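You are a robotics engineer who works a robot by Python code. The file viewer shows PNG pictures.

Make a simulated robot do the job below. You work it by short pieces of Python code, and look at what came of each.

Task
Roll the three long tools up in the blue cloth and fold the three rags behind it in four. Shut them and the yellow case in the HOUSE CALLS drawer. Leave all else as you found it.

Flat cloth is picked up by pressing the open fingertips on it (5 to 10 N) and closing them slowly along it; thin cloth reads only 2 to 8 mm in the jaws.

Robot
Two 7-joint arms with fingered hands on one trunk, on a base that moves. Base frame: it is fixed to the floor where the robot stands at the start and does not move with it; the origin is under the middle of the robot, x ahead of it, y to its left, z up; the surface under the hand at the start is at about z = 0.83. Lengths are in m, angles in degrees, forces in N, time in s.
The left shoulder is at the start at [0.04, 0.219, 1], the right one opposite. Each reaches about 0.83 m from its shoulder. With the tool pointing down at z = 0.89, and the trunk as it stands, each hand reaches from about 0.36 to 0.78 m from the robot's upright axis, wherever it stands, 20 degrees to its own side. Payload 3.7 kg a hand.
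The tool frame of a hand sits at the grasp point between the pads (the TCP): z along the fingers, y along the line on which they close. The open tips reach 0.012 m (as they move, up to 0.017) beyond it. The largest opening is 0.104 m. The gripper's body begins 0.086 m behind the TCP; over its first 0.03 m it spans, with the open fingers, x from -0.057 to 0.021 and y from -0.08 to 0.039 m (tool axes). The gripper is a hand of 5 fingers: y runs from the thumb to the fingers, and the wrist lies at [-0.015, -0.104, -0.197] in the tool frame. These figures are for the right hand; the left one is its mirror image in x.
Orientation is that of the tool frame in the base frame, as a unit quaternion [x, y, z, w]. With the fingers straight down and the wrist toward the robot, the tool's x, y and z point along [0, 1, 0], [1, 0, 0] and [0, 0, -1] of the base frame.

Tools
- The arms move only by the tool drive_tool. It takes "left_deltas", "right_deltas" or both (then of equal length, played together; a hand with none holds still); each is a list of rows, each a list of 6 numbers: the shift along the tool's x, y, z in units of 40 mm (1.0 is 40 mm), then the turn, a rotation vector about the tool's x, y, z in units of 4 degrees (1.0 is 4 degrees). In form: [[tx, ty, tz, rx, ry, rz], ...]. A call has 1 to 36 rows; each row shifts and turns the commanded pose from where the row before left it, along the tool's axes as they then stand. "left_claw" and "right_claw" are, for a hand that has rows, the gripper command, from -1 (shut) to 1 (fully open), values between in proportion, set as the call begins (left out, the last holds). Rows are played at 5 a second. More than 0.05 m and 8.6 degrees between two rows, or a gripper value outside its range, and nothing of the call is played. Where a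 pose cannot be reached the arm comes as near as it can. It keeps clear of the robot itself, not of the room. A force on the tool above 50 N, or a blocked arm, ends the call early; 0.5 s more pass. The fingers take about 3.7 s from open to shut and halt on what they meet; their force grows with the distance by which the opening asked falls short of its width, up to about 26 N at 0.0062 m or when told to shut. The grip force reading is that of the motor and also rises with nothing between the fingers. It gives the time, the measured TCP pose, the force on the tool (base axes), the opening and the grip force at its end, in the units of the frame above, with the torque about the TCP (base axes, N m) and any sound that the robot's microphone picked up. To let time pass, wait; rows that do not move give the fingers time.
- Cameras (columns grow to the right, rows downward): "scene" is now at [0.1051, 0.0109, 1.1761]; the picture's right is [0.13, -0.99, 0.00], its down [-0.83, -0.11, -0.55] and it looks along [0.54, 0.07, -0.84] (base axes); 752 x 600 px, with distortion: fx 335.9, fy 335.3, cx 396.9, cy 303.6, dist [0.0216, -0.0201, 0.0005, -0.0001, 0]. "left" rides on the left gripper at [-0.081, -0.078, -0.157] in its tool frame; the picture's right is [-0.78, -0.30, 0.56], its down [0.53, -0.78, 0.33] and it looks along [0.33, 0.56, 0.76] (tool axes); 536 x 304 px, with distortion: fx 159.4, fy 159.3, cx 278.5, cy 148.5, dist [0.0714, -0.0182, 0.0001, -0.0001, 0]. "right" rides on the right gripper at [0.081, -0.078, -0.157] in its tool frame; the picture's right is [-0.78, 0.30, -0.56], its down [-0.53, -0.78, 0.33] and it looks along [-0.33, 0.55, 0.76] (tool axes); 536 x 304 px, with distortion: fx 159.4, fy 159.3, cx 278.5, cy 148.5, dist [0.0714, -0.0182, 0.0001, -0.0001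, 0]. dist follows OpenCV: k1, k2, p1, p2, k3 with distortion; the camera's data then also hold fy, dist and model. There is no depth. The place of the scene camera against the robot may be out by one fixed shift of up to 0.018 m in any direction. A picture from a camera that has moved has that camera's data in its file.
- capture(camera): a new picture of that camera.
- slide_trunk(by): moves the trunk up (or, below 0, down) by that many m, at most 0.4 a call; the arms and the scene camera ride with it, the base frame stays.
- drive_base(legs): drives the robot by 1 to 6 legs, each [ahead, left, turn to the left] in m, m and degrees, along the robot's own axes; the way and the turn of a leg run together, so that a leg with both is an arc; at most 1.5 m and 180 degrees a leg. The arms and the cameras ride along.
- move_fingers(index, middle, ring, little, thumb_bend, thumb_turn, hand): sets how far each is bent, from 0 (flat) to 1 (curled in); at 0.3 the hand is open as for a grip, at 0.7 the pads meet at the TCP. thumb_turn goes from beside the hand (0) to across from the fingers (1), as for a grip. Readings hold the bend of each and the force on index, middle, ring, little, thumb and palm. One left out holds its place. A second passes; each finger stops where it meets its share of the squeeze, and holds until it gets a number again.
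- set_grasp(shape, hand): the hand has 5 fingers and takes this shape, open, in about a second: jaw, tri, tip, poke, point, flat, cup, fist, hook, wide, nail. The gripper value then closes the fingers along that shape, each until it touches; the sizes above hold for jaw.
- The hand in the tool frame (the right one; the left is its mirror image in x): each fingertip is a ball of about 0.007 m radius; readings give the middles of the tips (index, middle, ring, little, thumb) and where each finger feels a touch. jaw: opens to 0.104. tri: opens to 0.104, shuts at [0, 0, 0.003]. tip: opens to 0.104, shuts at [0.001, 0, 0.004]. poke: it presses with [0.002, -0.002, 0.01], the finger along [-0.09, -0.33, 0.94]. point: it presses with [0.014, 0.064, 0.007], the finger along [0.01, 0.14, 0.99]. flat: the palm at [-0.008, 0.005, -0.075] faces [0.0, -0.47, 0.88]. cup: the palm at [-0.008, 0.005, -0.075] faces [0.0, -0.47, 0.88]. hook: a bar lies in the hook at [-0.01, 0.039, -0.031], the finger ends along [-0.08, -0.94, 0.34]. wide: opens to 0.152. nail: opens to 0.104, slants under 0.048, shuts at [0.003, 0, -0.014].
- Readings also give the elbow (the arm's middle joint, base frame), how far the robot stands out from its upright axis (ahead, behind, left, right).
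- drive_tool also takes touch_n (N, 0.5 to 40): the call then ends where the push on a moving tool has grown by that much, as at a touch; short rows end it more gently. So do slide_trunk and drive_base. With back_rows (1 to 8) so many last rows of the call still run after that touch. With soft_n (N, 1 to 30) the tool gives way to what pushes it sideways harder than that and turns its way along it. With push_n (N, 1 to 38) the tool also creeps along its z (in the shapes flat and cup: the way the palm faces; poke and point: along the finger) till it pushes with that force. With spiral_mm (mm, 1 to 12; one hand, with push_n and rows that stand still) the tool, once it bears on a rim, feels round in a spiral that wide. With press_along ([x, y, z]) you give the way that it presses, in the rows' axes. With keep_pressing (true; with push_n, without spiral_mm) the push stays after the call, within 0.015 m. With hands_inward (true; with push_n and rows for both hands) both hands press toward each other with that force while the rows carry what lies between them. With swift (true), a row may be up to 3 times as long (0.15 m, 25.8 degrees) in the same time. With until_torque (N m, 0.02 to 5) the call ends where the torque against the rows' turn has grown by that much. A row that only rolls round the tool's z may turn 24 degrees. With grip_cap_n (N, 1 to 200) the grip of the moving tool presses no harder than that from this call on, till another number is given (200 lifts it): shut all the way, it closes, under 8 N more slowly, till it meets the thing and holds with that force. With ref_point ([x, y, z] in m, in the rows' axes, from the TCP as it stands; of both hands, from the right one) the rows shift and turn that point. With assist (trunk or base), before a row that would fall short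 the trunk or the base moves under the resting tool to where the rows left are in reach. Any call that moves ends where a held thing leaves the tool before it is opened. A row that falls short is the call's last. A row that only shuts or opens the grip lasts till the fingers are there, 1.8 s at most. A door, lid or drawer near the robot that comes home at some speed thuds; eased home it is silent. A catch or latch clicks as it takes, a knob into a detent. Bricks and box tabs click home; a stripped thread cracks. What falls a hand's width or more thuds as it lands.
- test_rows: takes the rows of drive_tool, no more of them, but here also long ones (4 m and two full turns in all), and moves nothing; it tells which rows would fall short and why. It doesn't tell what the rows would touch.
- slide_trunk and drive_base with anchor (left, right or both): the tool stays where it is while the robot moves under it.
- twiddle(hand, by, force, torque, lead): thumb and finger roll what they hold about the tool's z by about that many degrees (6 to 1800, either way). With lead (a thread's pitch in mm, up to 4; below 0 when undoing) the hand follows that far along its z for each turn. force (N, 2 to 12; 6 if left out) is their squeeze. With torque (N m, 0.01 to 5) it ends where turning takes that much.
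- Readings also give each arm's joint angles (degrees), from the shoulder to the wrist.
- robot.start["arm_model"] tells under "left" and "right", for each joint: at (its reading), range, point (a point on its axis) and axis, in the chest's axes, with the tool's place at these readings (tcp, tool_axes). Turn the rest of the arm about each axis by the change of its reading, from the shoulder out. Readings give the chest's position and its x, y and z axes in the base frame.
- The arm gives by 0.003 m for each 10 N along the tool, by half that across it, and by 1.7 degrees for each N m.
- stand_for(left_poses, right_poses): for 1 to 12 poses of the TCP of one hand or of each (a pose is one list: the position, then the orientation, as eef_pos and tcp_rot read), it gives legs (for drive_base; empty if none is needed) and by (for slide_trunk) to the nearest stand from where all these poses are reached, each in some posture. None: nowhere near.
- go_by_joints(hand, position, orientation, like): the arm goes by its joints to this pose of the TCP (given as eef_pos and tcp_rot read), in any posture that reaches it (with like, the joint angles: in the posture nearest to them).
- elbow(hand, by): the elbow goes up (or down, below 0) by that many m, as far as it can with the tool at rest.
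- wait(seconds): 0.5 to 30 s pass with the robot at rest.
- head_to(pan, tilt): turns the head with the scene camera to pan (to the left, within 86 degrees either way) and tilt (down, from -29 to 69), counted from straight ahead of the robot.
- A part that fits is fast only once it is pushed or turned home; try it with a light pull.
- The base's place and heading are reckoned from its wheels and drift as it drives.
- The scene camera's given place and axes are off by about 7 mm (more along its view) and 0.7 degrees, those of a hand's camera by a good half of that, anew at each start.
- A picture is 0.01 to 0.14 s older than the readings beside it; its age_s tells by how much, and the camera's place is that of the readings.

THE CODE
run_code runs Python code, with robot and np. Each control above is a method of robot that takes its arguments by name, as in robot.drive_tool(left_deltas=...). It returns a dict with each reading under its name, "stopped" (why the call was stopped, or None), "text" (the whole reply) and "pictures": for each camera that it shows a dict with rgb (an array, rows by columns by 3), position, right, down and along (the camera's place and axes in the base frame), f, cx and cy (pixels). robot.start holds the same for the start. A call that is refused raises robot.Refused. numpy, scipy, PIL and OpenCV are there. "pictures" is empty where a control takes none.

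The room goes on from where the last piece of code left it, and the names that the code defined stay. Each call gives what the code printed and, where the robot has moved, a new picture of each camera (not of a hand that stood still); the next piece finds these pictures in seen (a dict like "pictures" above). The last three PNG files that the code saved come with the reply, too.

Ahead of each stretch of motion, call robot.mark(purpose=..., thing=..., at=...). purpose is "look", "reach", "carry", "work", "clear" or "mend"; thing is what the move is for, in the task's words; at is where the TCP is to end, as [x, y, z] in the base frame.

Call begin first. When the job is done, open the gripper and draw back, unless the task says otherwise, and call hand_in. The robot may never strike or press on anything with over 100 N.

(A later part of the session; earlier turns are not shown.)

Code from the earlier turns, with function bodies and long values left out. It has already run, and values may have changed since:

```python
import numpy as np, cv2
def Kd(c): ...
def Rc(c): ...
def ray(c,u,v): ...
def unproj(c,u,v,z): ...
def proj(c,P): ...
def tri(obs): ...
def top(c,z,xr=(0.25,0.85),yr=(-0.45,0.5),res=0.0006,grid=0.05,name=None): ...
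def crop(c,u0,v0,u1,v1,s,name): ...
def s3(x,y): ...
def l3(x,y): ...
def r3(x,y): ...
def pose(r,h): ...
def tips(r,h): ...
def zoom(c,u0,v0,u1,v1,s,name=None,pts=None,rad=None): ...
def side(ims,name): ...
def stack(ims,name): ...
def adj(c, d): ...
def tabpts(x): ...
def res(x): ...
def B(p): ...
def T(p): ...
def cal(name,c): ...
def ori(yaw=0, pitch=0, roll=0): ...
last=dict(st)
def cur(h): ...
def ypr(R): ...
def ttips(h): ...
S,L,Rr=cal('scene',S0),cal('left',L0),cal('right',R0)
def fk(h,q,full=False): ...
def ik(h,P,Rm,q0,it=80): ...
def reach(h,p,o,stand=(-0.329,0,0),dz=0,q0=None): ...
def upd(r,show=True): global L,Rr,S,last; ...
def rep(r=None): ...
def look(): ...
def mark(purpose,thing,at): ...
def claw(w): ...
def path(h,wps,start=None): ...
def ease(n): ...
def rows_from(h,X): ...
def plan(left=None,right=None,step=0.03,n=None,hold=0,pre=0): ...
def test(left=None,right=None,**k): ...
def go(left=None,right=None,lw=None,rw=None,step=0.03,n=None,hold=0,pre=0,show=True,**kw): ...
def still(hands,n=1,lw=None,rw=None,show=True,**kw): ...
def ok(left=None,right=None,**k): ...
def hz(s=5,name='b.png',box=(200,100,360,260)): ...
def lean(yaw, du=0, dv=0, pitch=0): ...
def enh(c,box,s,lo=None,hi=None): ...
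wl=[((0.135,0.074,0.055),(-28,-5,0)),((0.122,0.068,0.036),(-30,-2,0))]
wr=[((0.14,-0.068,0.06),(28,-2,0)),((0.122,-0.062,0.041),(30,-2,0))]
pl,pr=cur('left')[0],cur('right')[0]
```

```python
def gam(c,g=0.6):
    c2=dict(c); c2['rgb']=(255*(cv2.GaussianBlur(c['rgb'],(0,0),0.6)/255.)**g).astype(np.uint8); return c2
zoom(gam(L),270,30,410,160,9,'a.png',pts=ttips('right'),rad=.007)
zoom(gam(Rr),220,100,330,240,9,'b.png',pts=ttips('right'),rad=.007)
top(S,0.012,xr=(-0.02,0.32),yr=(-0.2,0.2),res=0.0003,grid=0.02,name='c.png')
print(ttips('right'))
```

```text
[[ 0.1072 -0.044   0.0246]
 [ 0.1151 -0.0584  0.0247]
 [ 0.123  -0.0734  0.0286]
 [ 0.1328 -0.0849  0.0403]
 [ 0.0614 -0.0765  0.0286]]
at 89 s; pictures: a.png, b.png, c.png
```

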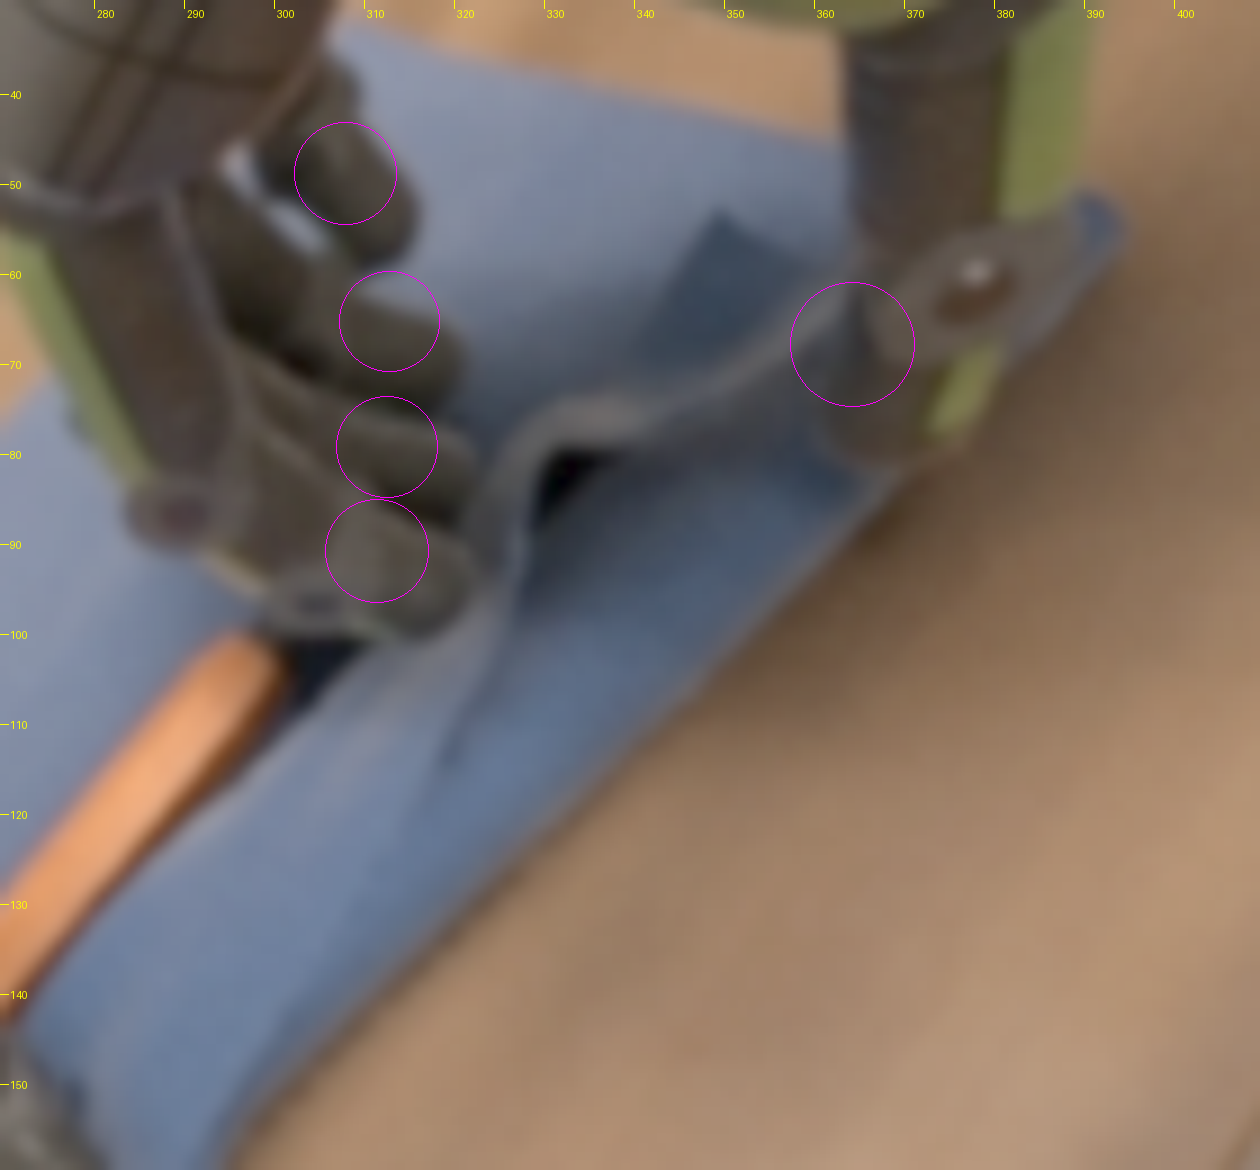

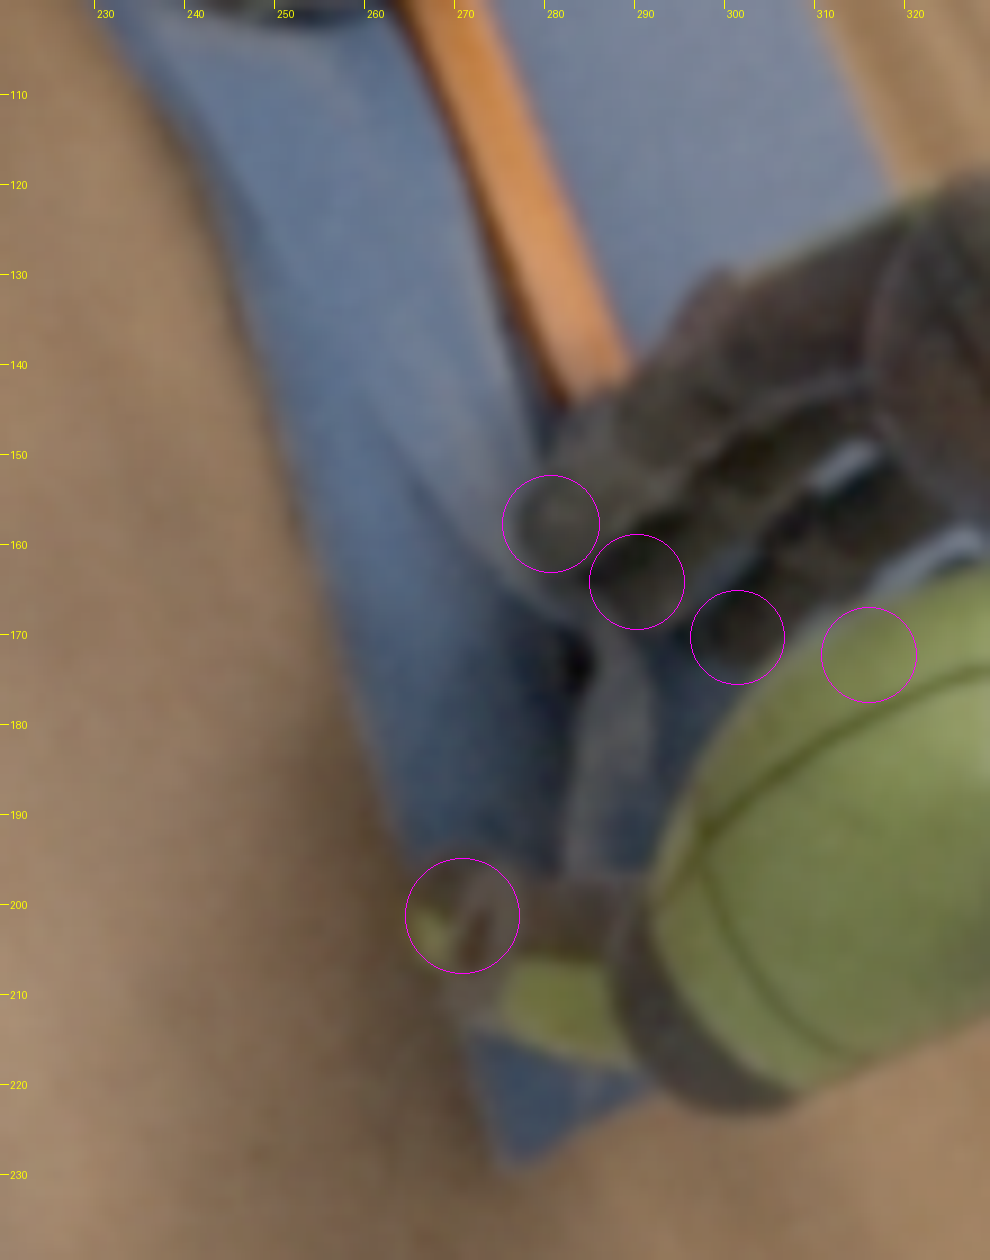

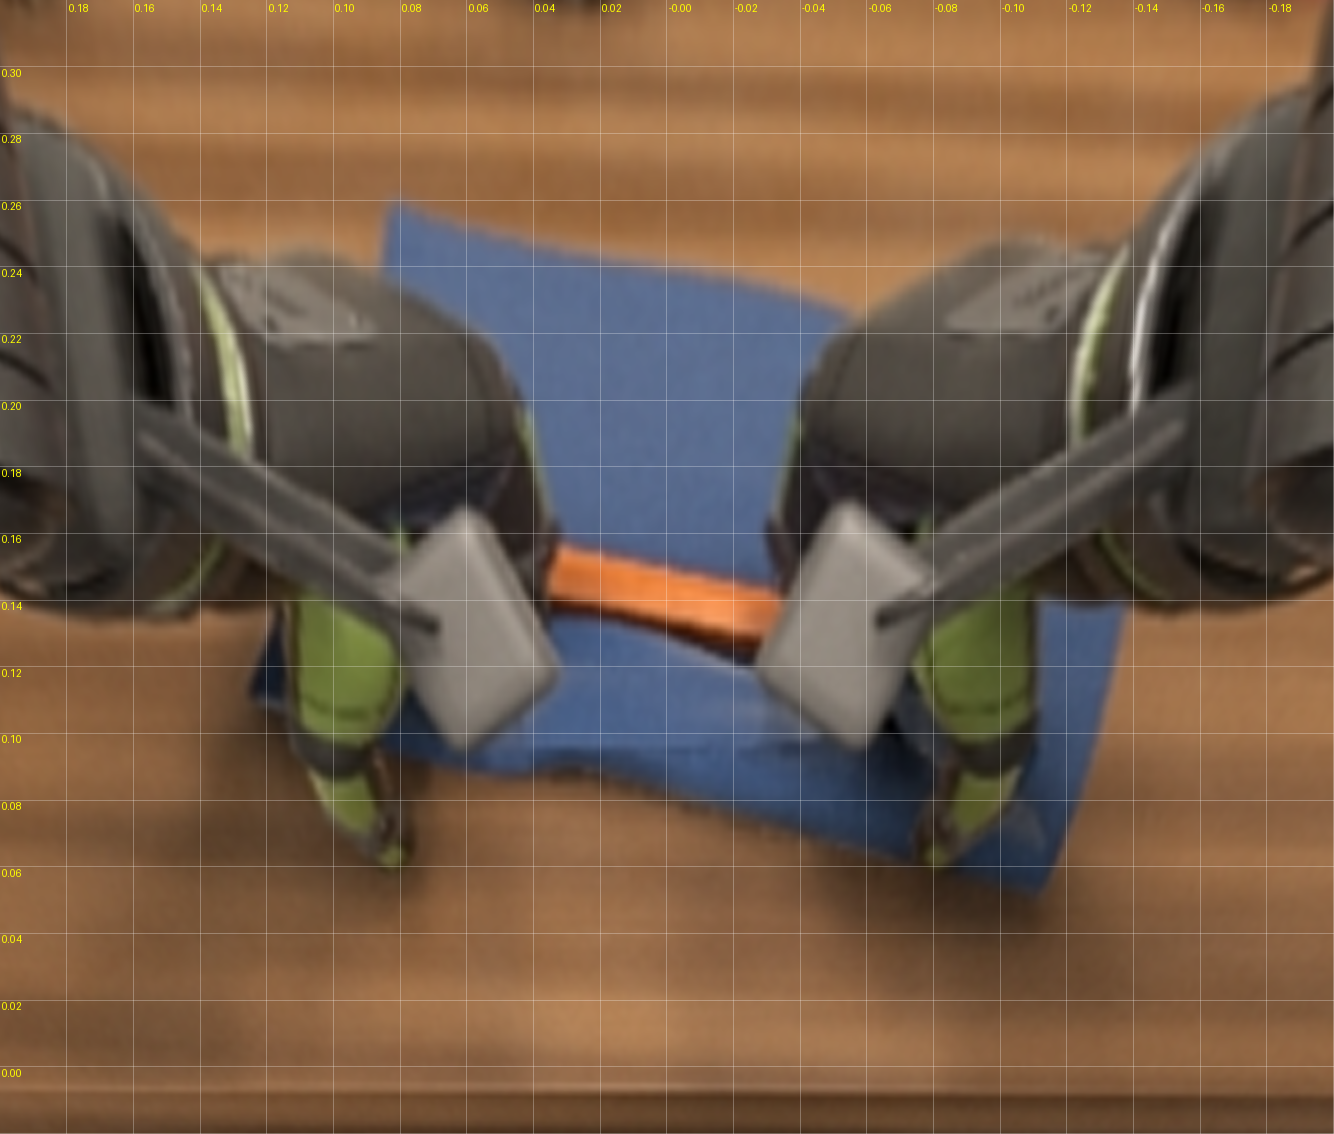

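```python
pl,(pr,Rq)=cur('left')[0],cur('right')
r=go([(pl+[0.002,0.003,0.02],(-30,-2,0)),((0.135,0.112,0.05),(-22,0,0))],[(pr+Rq.apply([0,0.014,0])+[0,0,0.0005],None)],lw=0.03,rw=0,n=8,hold=3)
print(np.array(last['right_fingertips']))
look()
zoom(S,290,200,490,340,8,'a.png'); hz(box=(200,20,420,260),s=4)
```

```text
t91.7 L [0.1352 0.1124 0.0497] [-22.1  -0.1   0.1] F [-0.2  0.3  0.1] w 0.0294 g 0.0 ff [0.0, 0.0, 0.1, 0.1, 0.0, 0.0] q [ 95  47 -98 121  59 -64  61]
 t91.7 R [ 0.0991 -0.0544  0.031 ] [29.8 -1.9 -0.3] F [ 0.2 -0.9  4.8] w 0.0 g 25.3 ff [1.3, 0.0, 0.1, 0.0, 0.0, 0.0] q [ 92  39 -98 123  57 -65  63]
   left_mean force : [-0.13, 0.22, -0.04]
   right_mean force : [0.37, -0.65, 4.02]
   right_touch : [[0.0104, 0.0045, 0.0107], None, None, None, None]
   left joints allow a turn about the tool's z of : [210.0, -150.0]
   right joints allow a turn about the tool's z of : [120.0, -210.0]
[[ 0.0057  0.0018  0.0043]
 [-0.0098 -0.0002  0.0052]
 [-0.0276 -0.0012 -0.0004]
 [-0.0424  0.0016 -0.0118]
 [ 0.     -0.0073  0.002 ]]
at 92 s; pictures: scene, right, left, a.png, b.png
```

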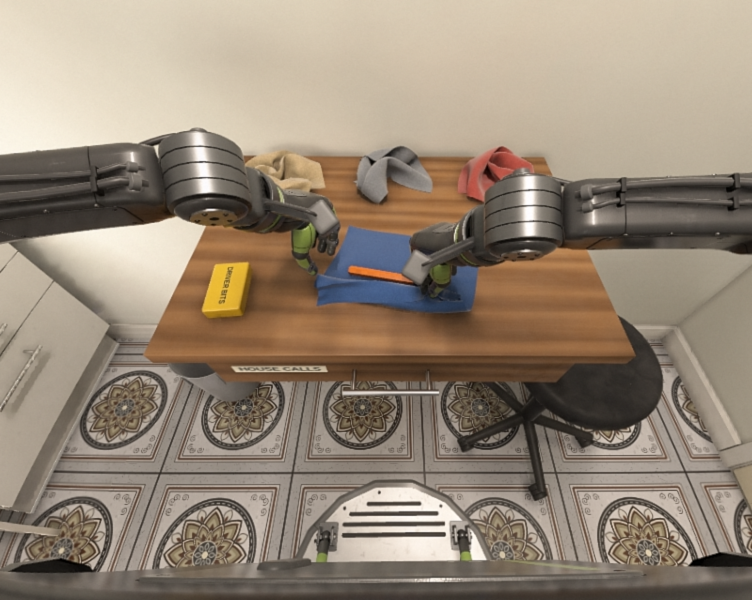

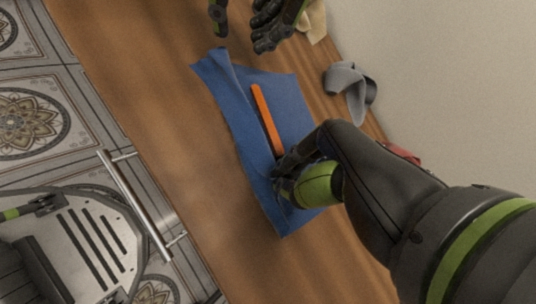

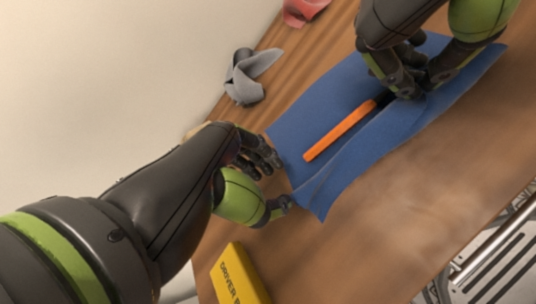

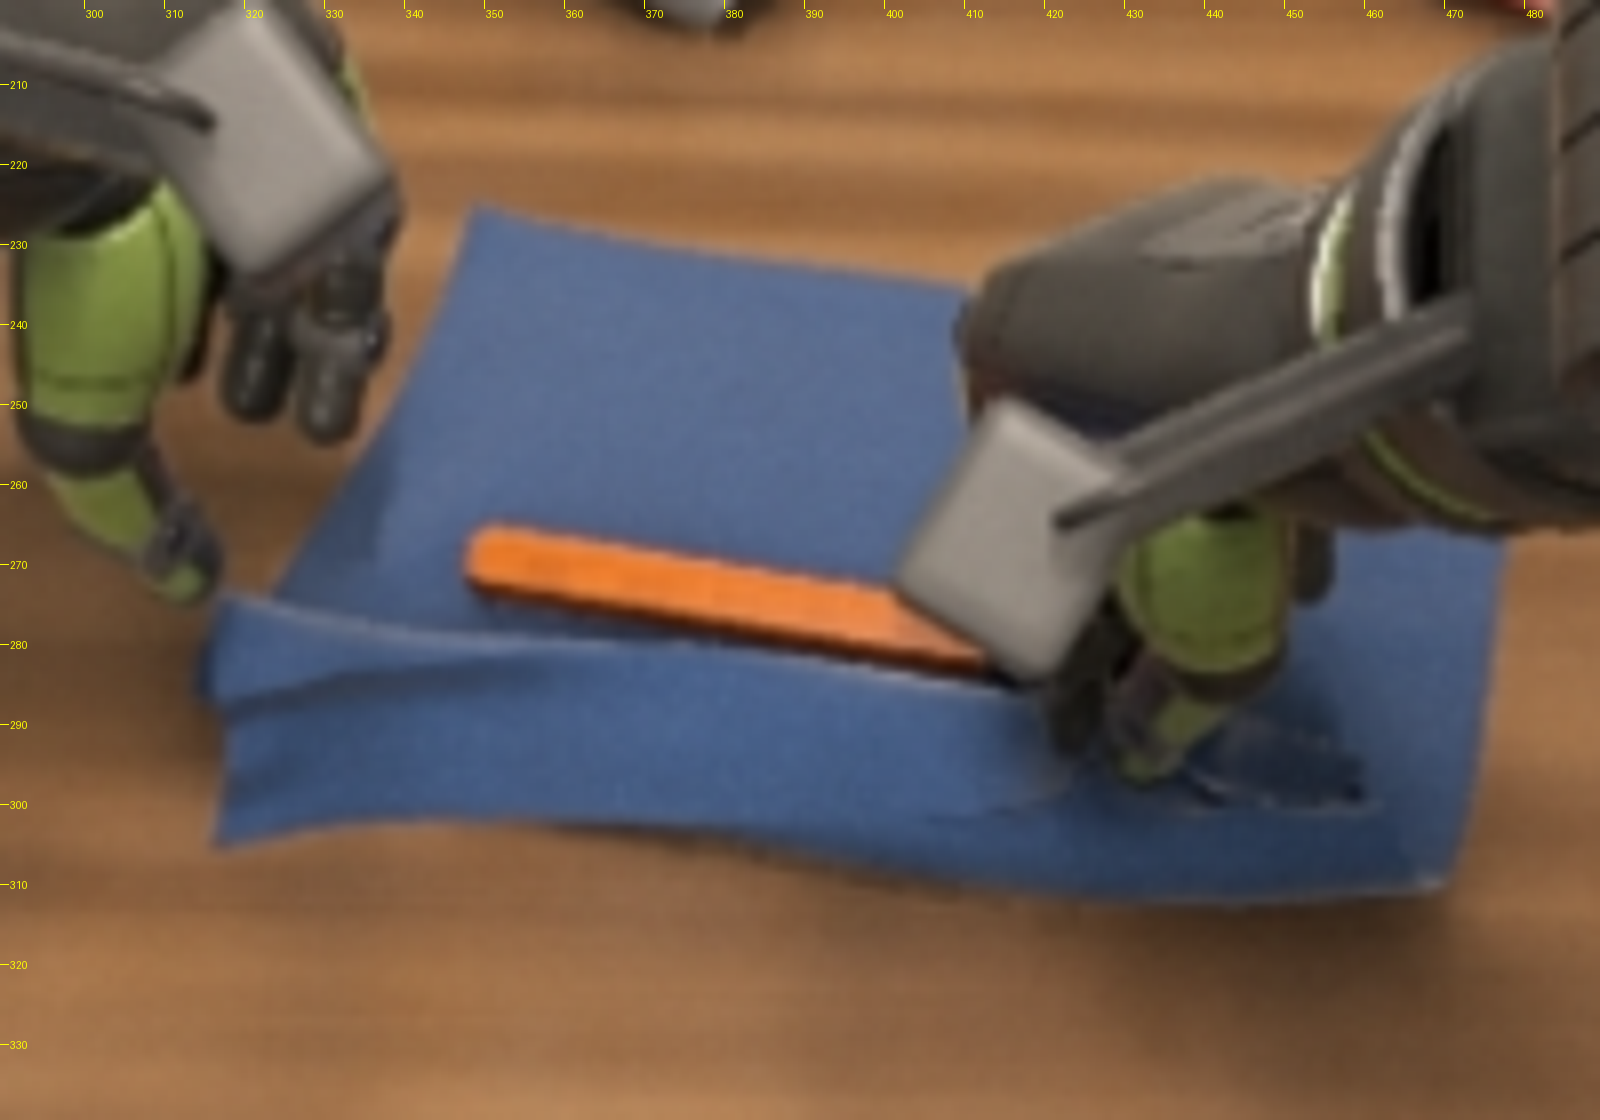

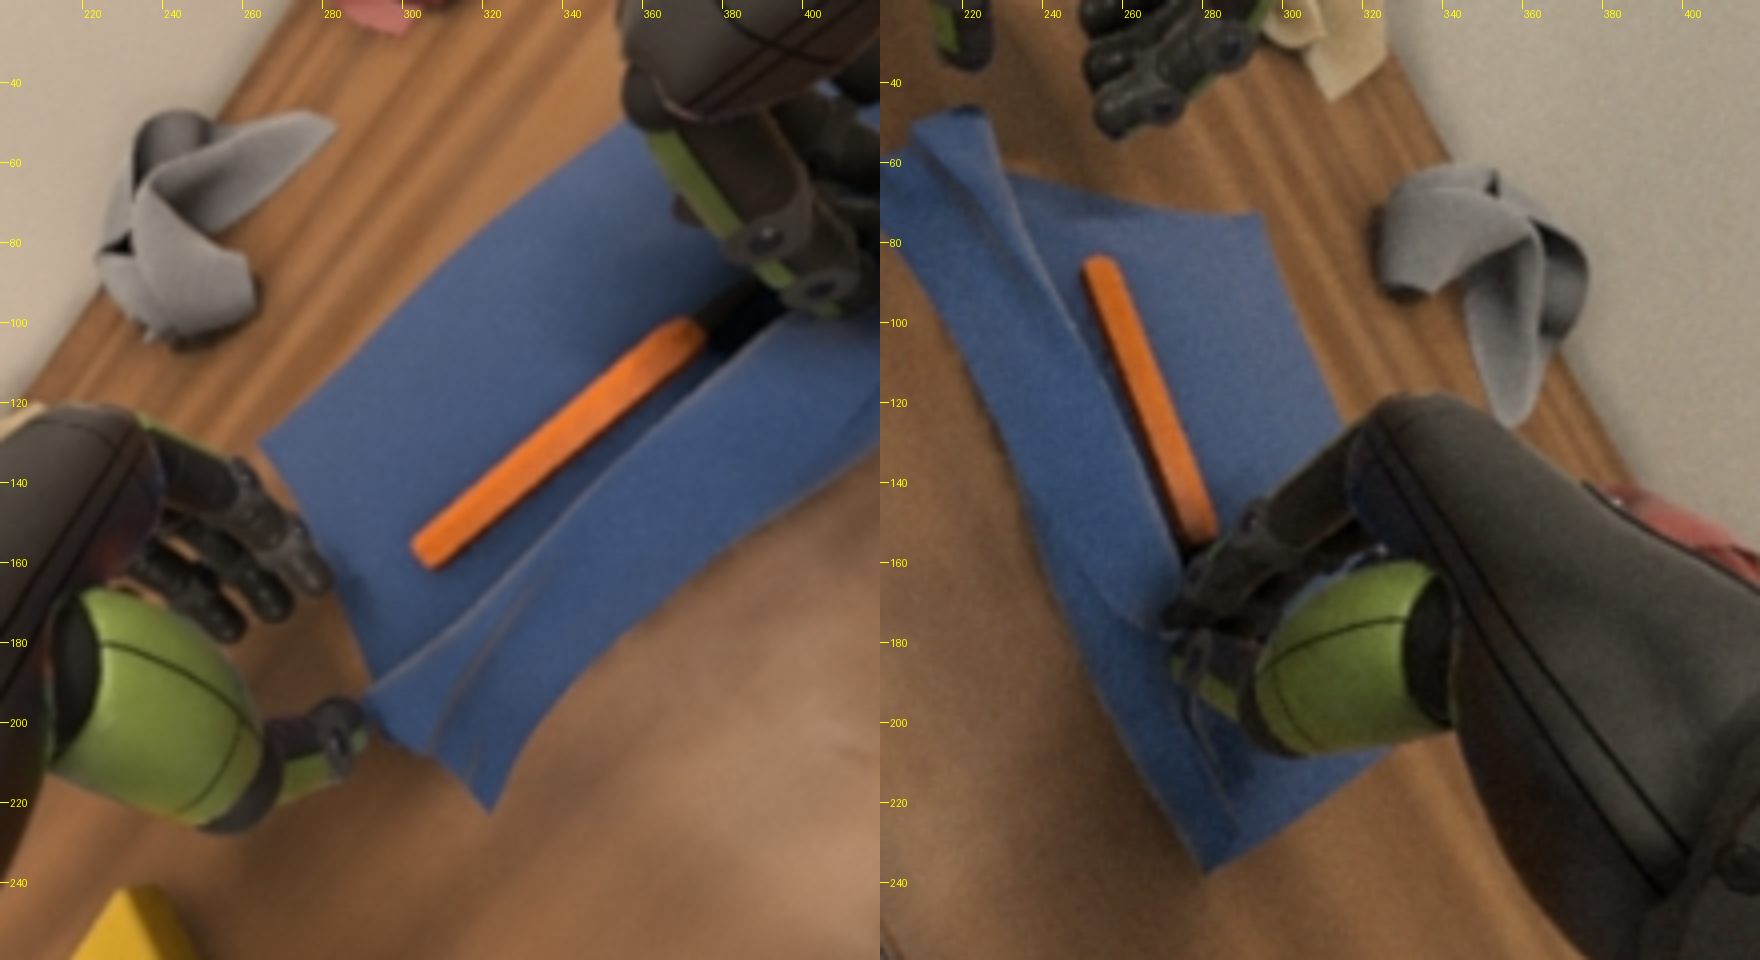

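```python
r=go(None,[((0.094,-0.056,0.05),(28,0,0)),((0.082,-0.062,0.075),(25,0,0))],step=0.015)
look()
zoom(S,290,200,490,340,8,'a.png'); hz(box=(160,0,420,260),s=3)
```

```text
t93.2 L [0.1353 0.1124 0.0498] [-22.1  -0.1   0.1] F [-0.2  0.2  0.1] w 0.0294 g 0.1 ff [0.1, 0.0, 0.0, 0.0, 0.0, 0.0] q [ 95  47 -98 121  59 -64  61]
 t93.2 R [ 0.0816 -0.0623  0.0733] [25.2 -0.2  0. ] F [ 0.1  0.1 -0.1] w 0.0 g 25.9 ff [0.1, 0.0, 0.0, 0.0, 0.0, 0.0] q [ 96  41 -94 129  60 -72  69]
   right joints allow a turn about the tool's z of : [110.0, -220.0]
at 93 s; pictures: scene, right, a.png, b.png
```

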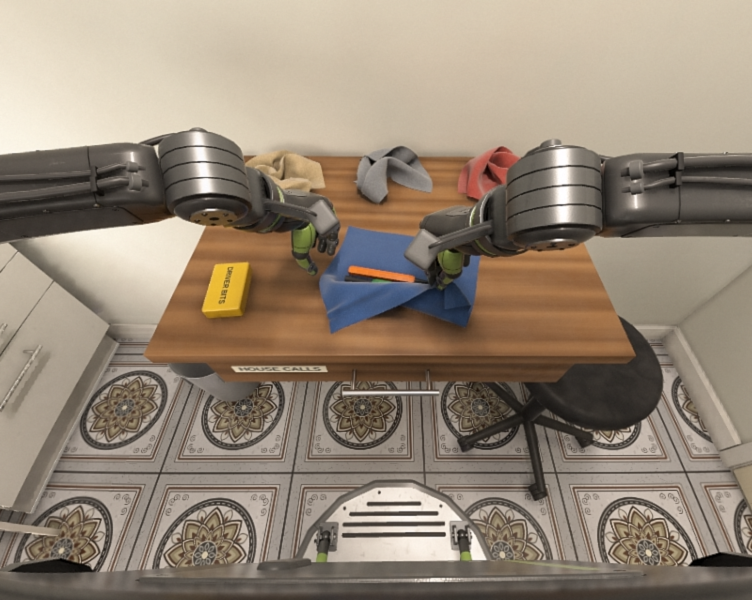

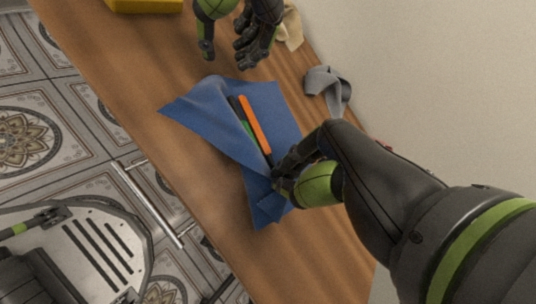

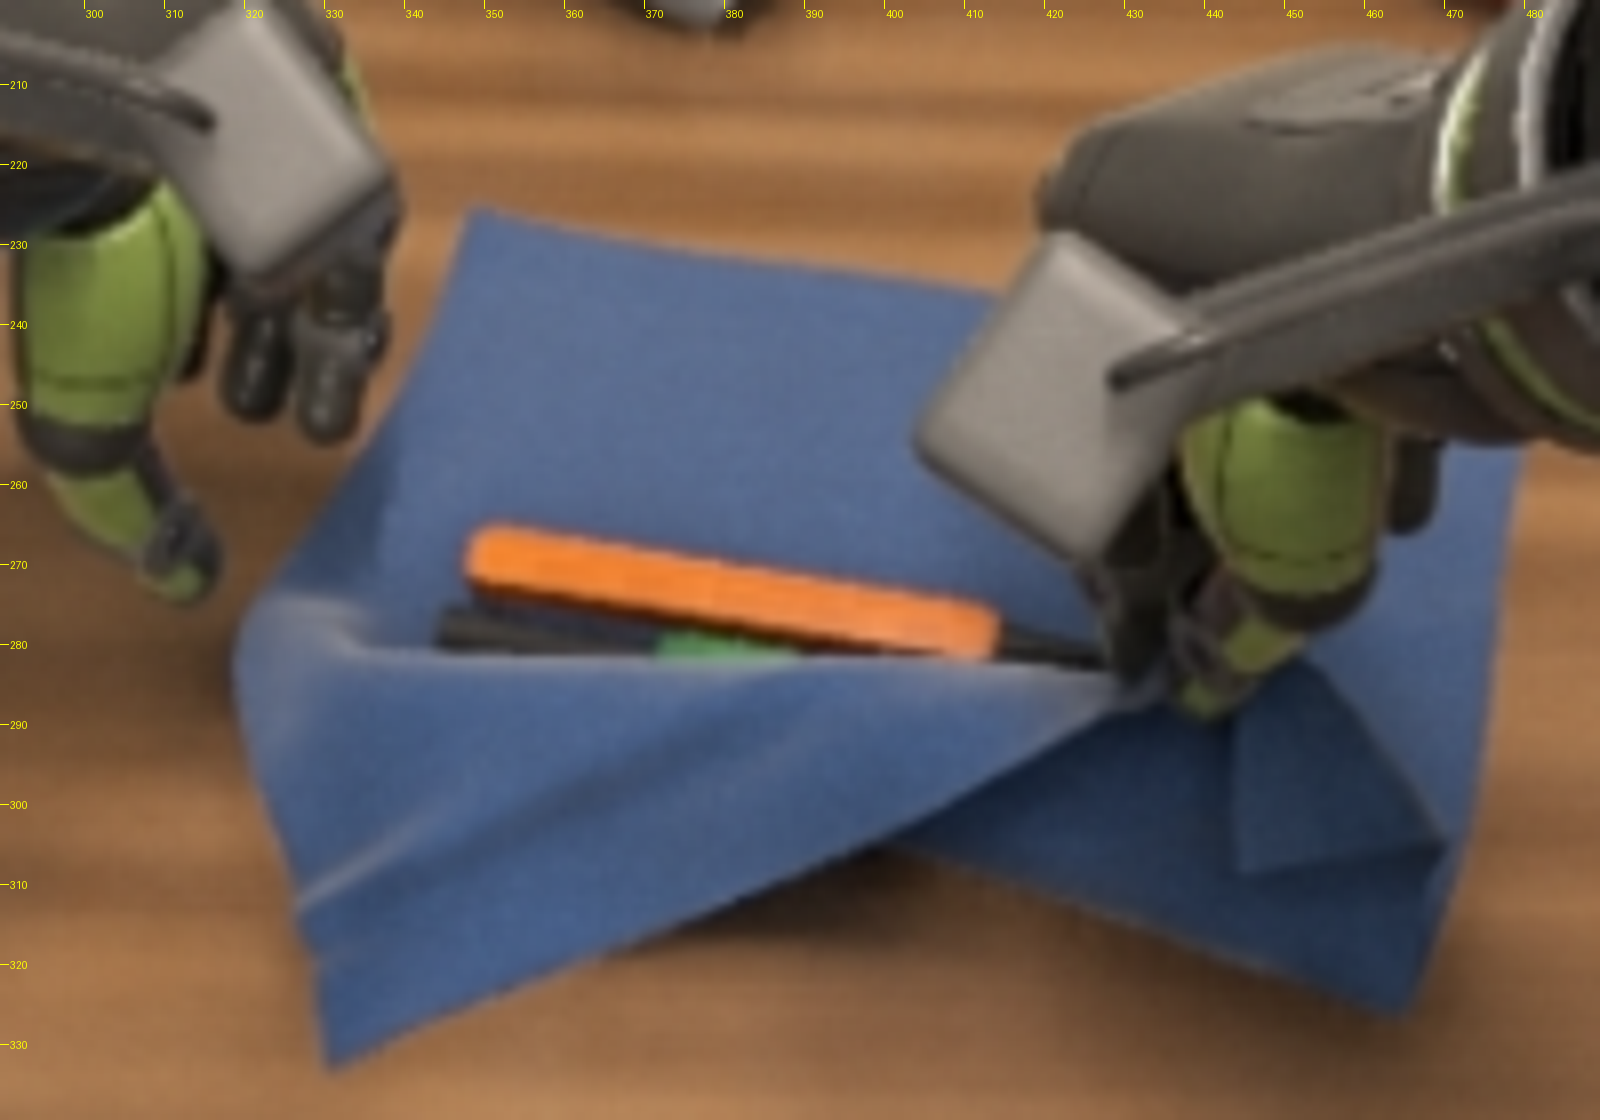

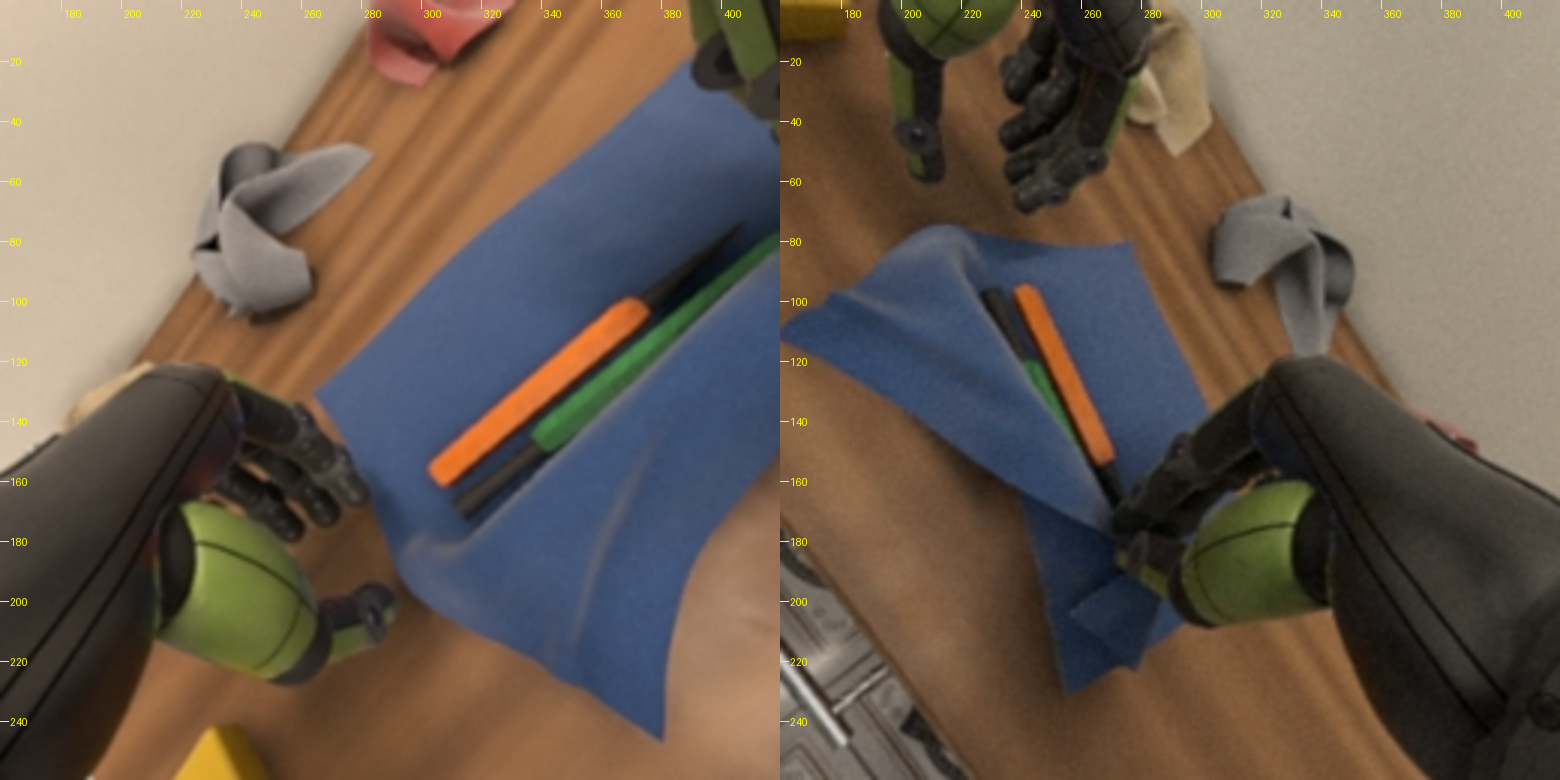

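```python
def onpoly(c1,uv,c2,poly,hs=np.arange(-0.004,0.16,0.0005)):
    # point on the ray of c1 whose image in c2 lies nearest the polyline
    o,d=ray(c1,*uv); Ps=o+d*((hs-o[2])/d[2])[:,None]; q=proj(c2,Ps); poly=np.array(poly,float); best=np.full(len(hs),1e9)
    for a,b in zip(poly[:-1],poly[1:]):
        t=np.clip((q-a)@(b-a)/((b-a)@(b-a)),0,1); best=np.minimum(best,np.linalg.norm(q-a-t[:,None]*(b-a),axis=1))
    i=best.argmin(); return Ps[i],round(float(best[i]),1)
print('corner',tri([(S,330.5,333.5),(L,380.5,247),(Rr,158,111)]))
polyS=[(330.5,333.5),(350,324.5),(372,316),(398,305),(415,295),(430,287)]
polyL=[(380.5,247),(381.5,228),(384,208),(390,188),(402,170),(420,151)]
polyR=[(158,111),(186,124),(212,141),(238,160),(262,174)]
for uv in polyL[1:]: print(onpoly(L,uv,S,polyS))
for uv in polyS[1:]: print('R',onpoly(S,uv,Rr,polyR))
print('far left',unproj(S,348.5,225,0.002),'orange',unproj(S,348,269,.008),unproj(S,414,278,.008),'green',unproj(S,344,277.5,.008),'right crease',unproj(S,465,327,.005))
```

```text
corner (array([0.0343, 0.0909, 0.0049]), [0.0023, 0.0036, 0.0055])
(array([0.0393, 0.0782, 0.0035]), 0.0)
(array([0.048 , 0.0615, 0.0045]), 0.0)
(array([0.0548, 0.0423, 0.0075]), 0.0)
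(array([0.0562, 0.0235, 0.0185]), 0.1)
(array([0.0542, 0.0061, 0.0345]), 0.0)
R (array([ 0.0525,  0.0643, -0.004 ]), 5.1)
R (array([ 0.068 ,  0.0313, -0.004 ]), 3.8)
R (array([ 0.0868, -0.0094, -0.001 ]), 0.0)
R (array([ 0.08  , -0.034 ,  0.0345]), 0.0)
R (array([ 0.0794, -0.0545,  0.0545]), 5.3)
far left [0.2693 0.0818 0.002 ] orange [0.1543 0.0736 0.008 ] [ 0.1348 -0.0361  0.008 ] green [0.1358 0.0788 0.008 ] right crease [ 0.0421 -0.1089  0.005 ]
at 93 s; pictures: none, as the robot has not moved
```

```python
def tcp_for(o,loc,target): return np.array(target,float)-ori(*o).apply(loc)
oL=(-20,30,0); TH=np.array([0,-0.037,0.003])
wl=[((0.085,0.10,0.07),(-21,15,0)),(tcp_for(oL,TH,(0.018,0.05,0.03)),oL),(tcp_for(oL,TH,(0.025,0.042,0.013)),oL)]
wr=[((0.072,-0.068,0.088),(28,0,0))]
if ok(wl,wr):
    r=go(wl,wr,lw=0.06)
    look()
    print(ttips('left'))
    zoom(S,290,220,490,360,8,'a.png'); side([zoom(gam(L,.8),200,60,400,260,4,pts=ttips('left'),rad=.007),zoom(gam(Rr,.8),100,40,320,260,4)],'b.png')
```

```text
left hand would fall short: row 5, 6 (row 5: joint 4 at its end (1 is at the shoulder); short by 0.017 m and 4.0 degrees; another posture of the arm reaches the last pose; with assist the robot looks for a place from which the rows are in reach)
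left fingertips at the last pose, as now bent (base frame): [[0.414, 0.054, 0.872], [0.423, 0.069, 0.872], [0.43, 0.085, 0.874], [0.433, 0.1, 0.887], [0.383, 0.079, 0.85]]
right fingertips at the last pose, as now bent (base frame): [[0.402, -0.022, 0.913], [0.404, -0.039, 0.912], [0.409, -0.057, 0.917], [0.416, -0.07, 0.929], [0.394, -0.032, 0.915]]
at 93 s; pictures: scene
```

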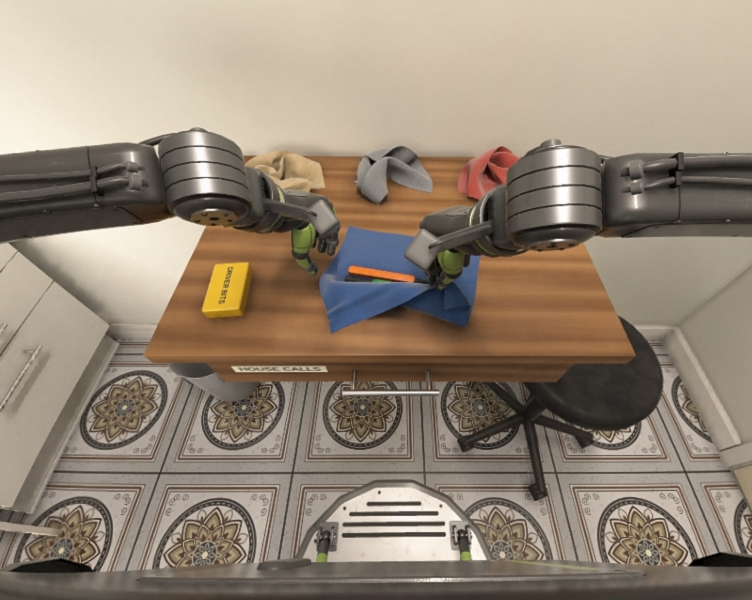

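```python
for oL in ((-20,26,0),(-22,22,0),(-22,18,0)):
    wl=[((0.085,0.075,0.06),(-21,oL[1]*0.4,0)),(tcp_for(oL,TH,(0.026,0.046,0.028)),(oL[0],oL[1]*0.9,0)),(tcp_for(oL,TH,(0.028,0.042,0.013)),oL)]
    if ok(wl,wr):
        print(oL)
        r=go(wl,wr,lw=0.06)
        look()
        print(ttips('left'))
        zoom(S,290,220,490,360,8,'a.png'); side([zoom(gam(L,.8),200,60,400,260,4,pts=ttips('left'),rad=.007),zoom(gam(Rr,.8),100,40,320,260,4)],'b.png')
        break
```

```text
(-20, 26, 0)
 t95.3 L [0.0581 0.03   0.0323] [-19.8  26.1   0.1] F [ 0.3  0.2 -0.1] w 0.0586 g 0.0 ff [0.0, 0.0, 0.0, 0.1, 0.0, 0.0] q [  80   34 -107  143    4  -88   96]
 t95.3 R [ 0.0717 -0.0678  0.0875] [27.8 -0.  -0.2] F [ 0.1 -0.1 -0.2] w 0.0 g 26.0 ff [0.1, 0.1, 0.0, 0.0, 0.0, 0.0] q [ 99  43 -94 131  62 -70  66]
   left joints allow a turn about the tool's z of : [90.0, -30.0]
   right joints allow a turn about the tool's z of : [150.0, -220.0]
[[0.0887 0.0135 0.0448]
 [0.0947 0.0288 0.0447]
 [0.0988 0.0446 0.0486]
 [0.1015 0.06   0.0604]
 [0.0276 0.0414 0.0133]]
at 95 s; pictures: scene, right, left, a.png, b.png
```

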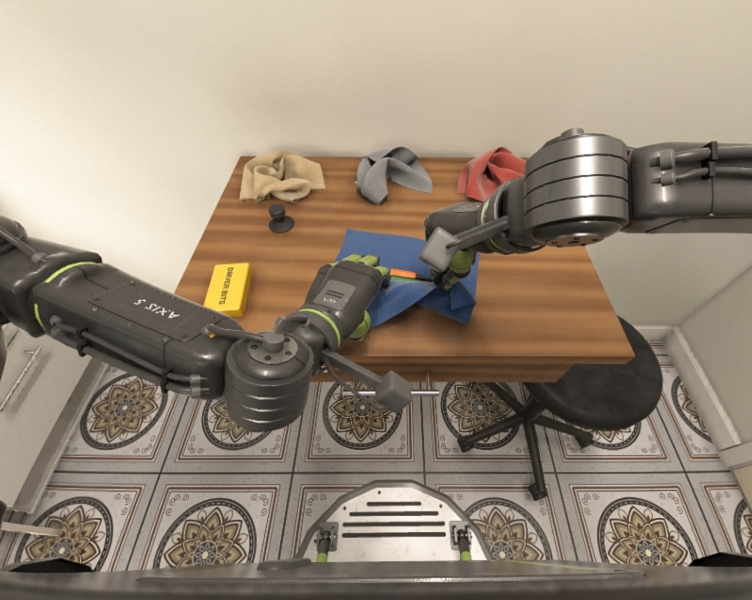

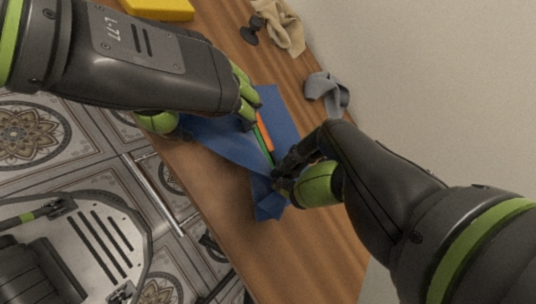

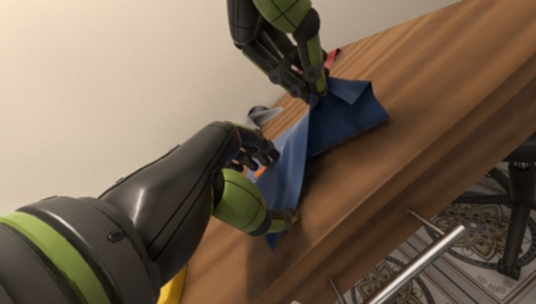

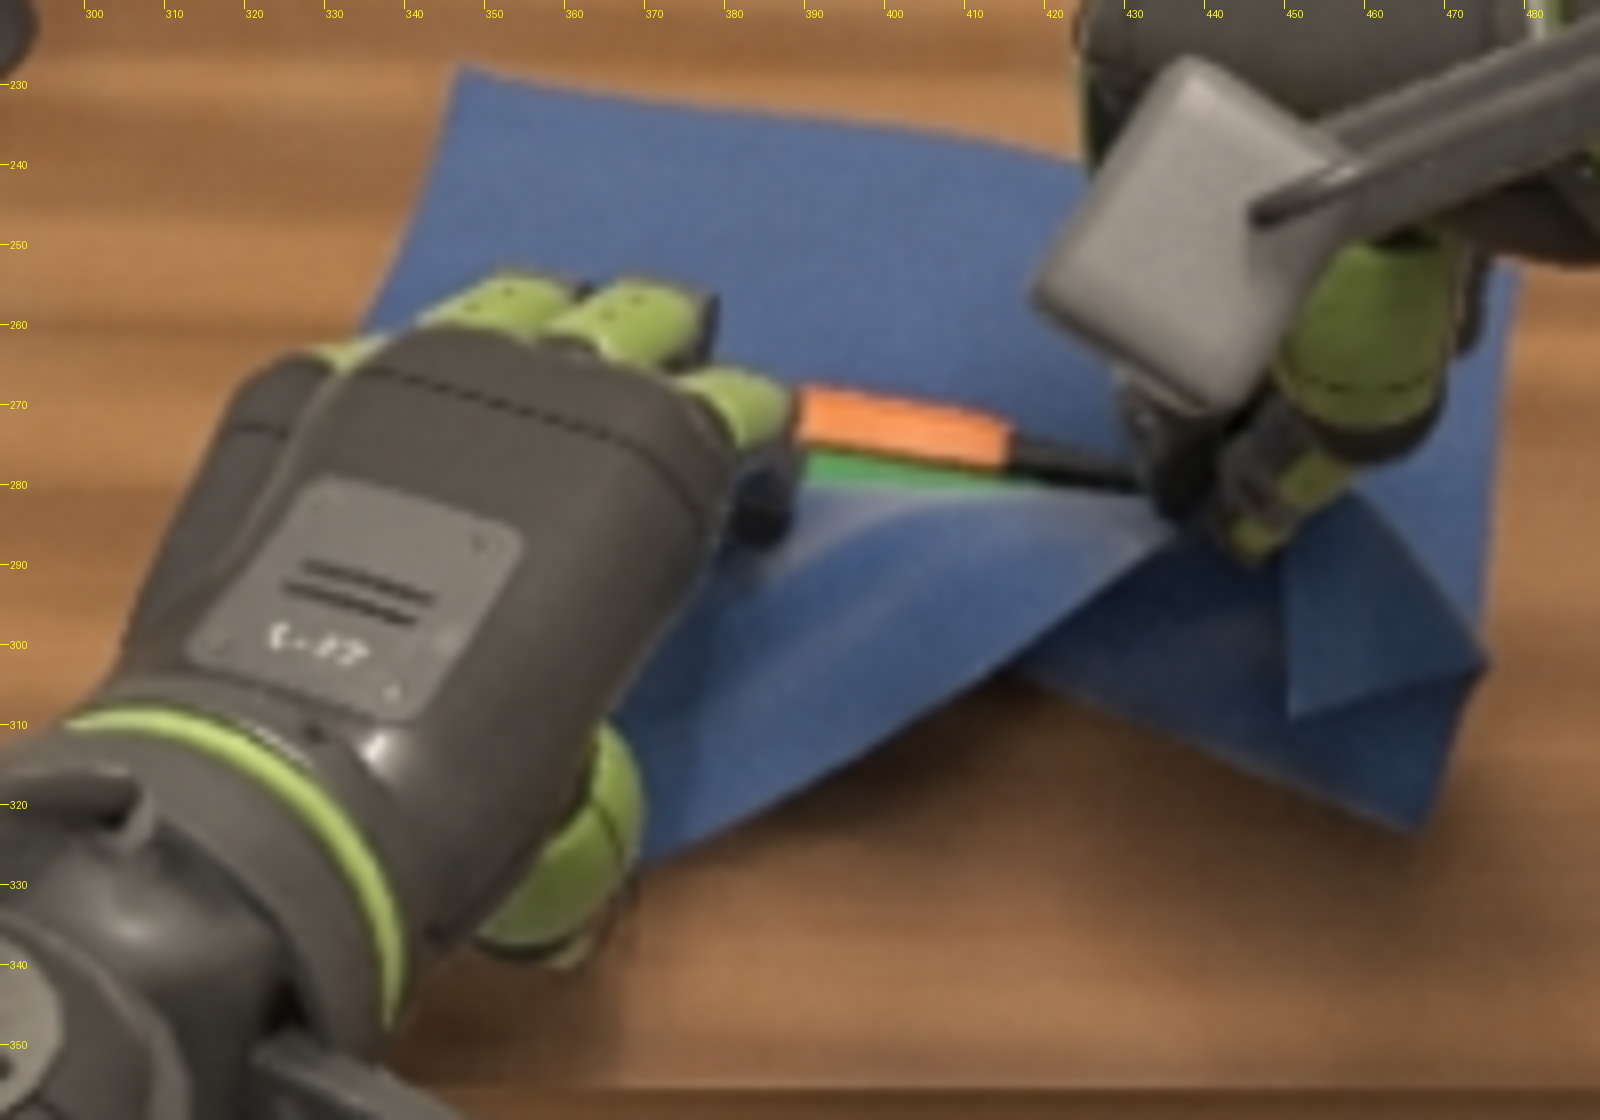

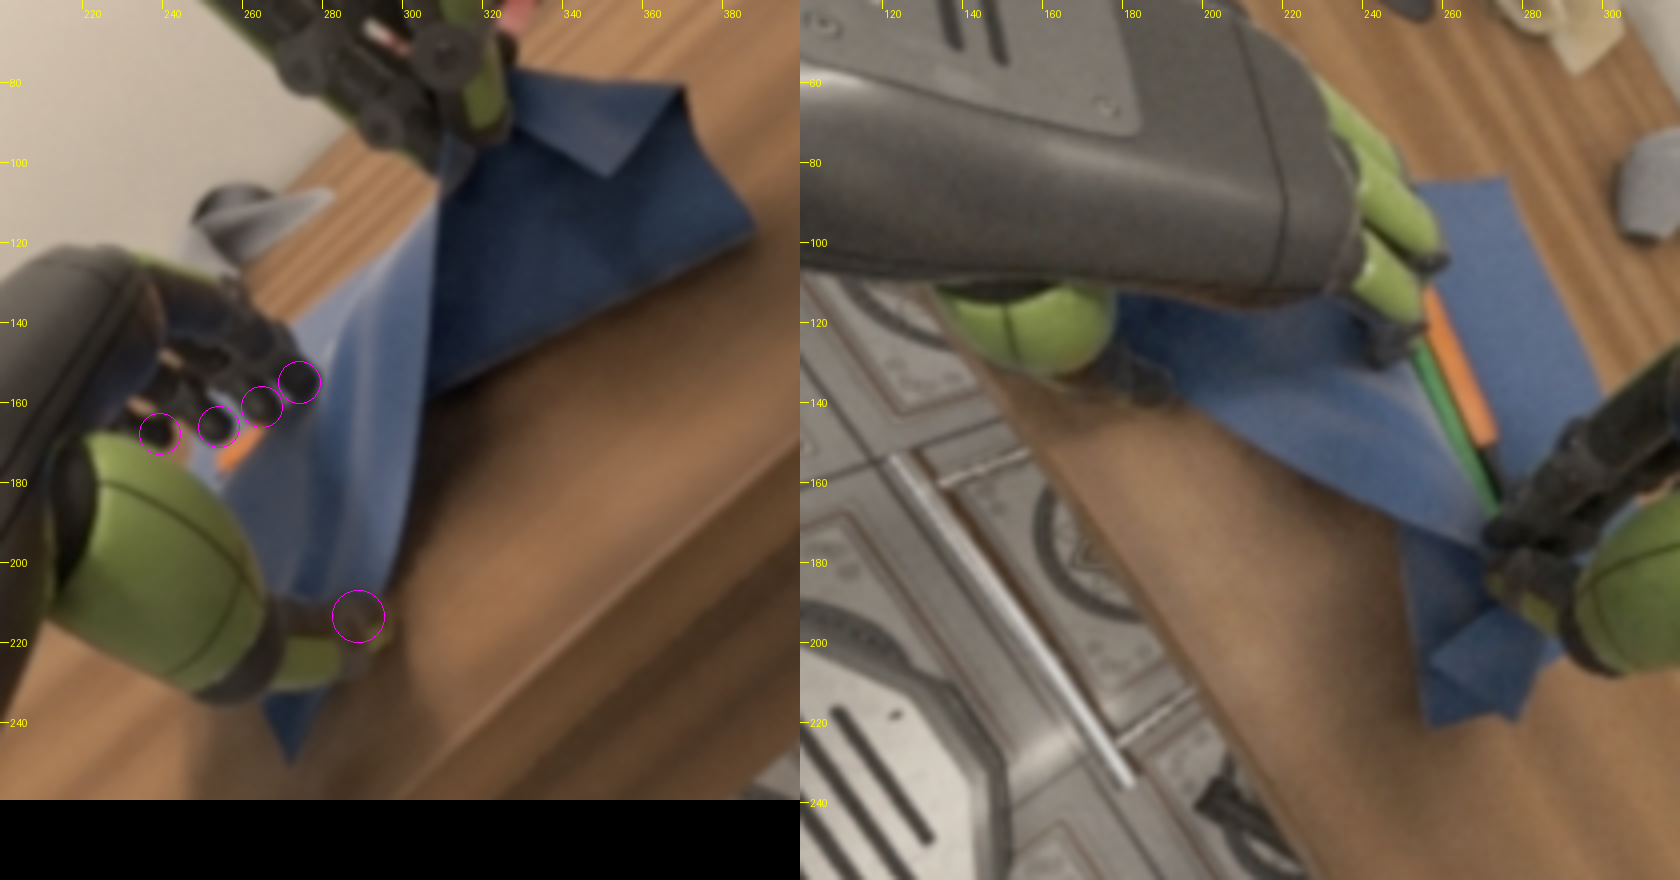

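```python
polyL=[(272,251),(283,230),(296,207),(302,185),(306,160),(308,130),(309,105)]
for uv in [(370,328),(378,324.5),(385,321),(400,312),(416,302)]: print(onpoly(S,uv,L,polyL))
print('corner',unproj(L,272,251,0.0), 'crease pts',unproj(L,306,160,0.002),unproj(L,388,117,0.004))
print('right corner',tri([(S,450.5,309),(L,350.5,103.5),(Rr,257,205)]))
```

```text
(array([ 0.0459,  0.0332, -0.0025]), 0.0)
(array([0.0469, 0.0208, 0.006 ]), 0.0)
(array([0.0486, 0.0103, 0.013 ]), 0.1)
(array([ 0.0526, -0.0118,  0.031 ]), 0.0)
(array([ 0.0522, -0.0335,  0.0565]), 0.1)
corner [0.0199 0.0807 0.    ] crease pts [ 0.0921 -0.0133  0.002 ] [ 0.0441 -0.1109  0.004 ]
right corner (array([ 0.0459, -0.0829,  0.0494]), [0.0012, 0.0005, 0.0009])
at 95 s; pictures: none, as the robot has not moved
```

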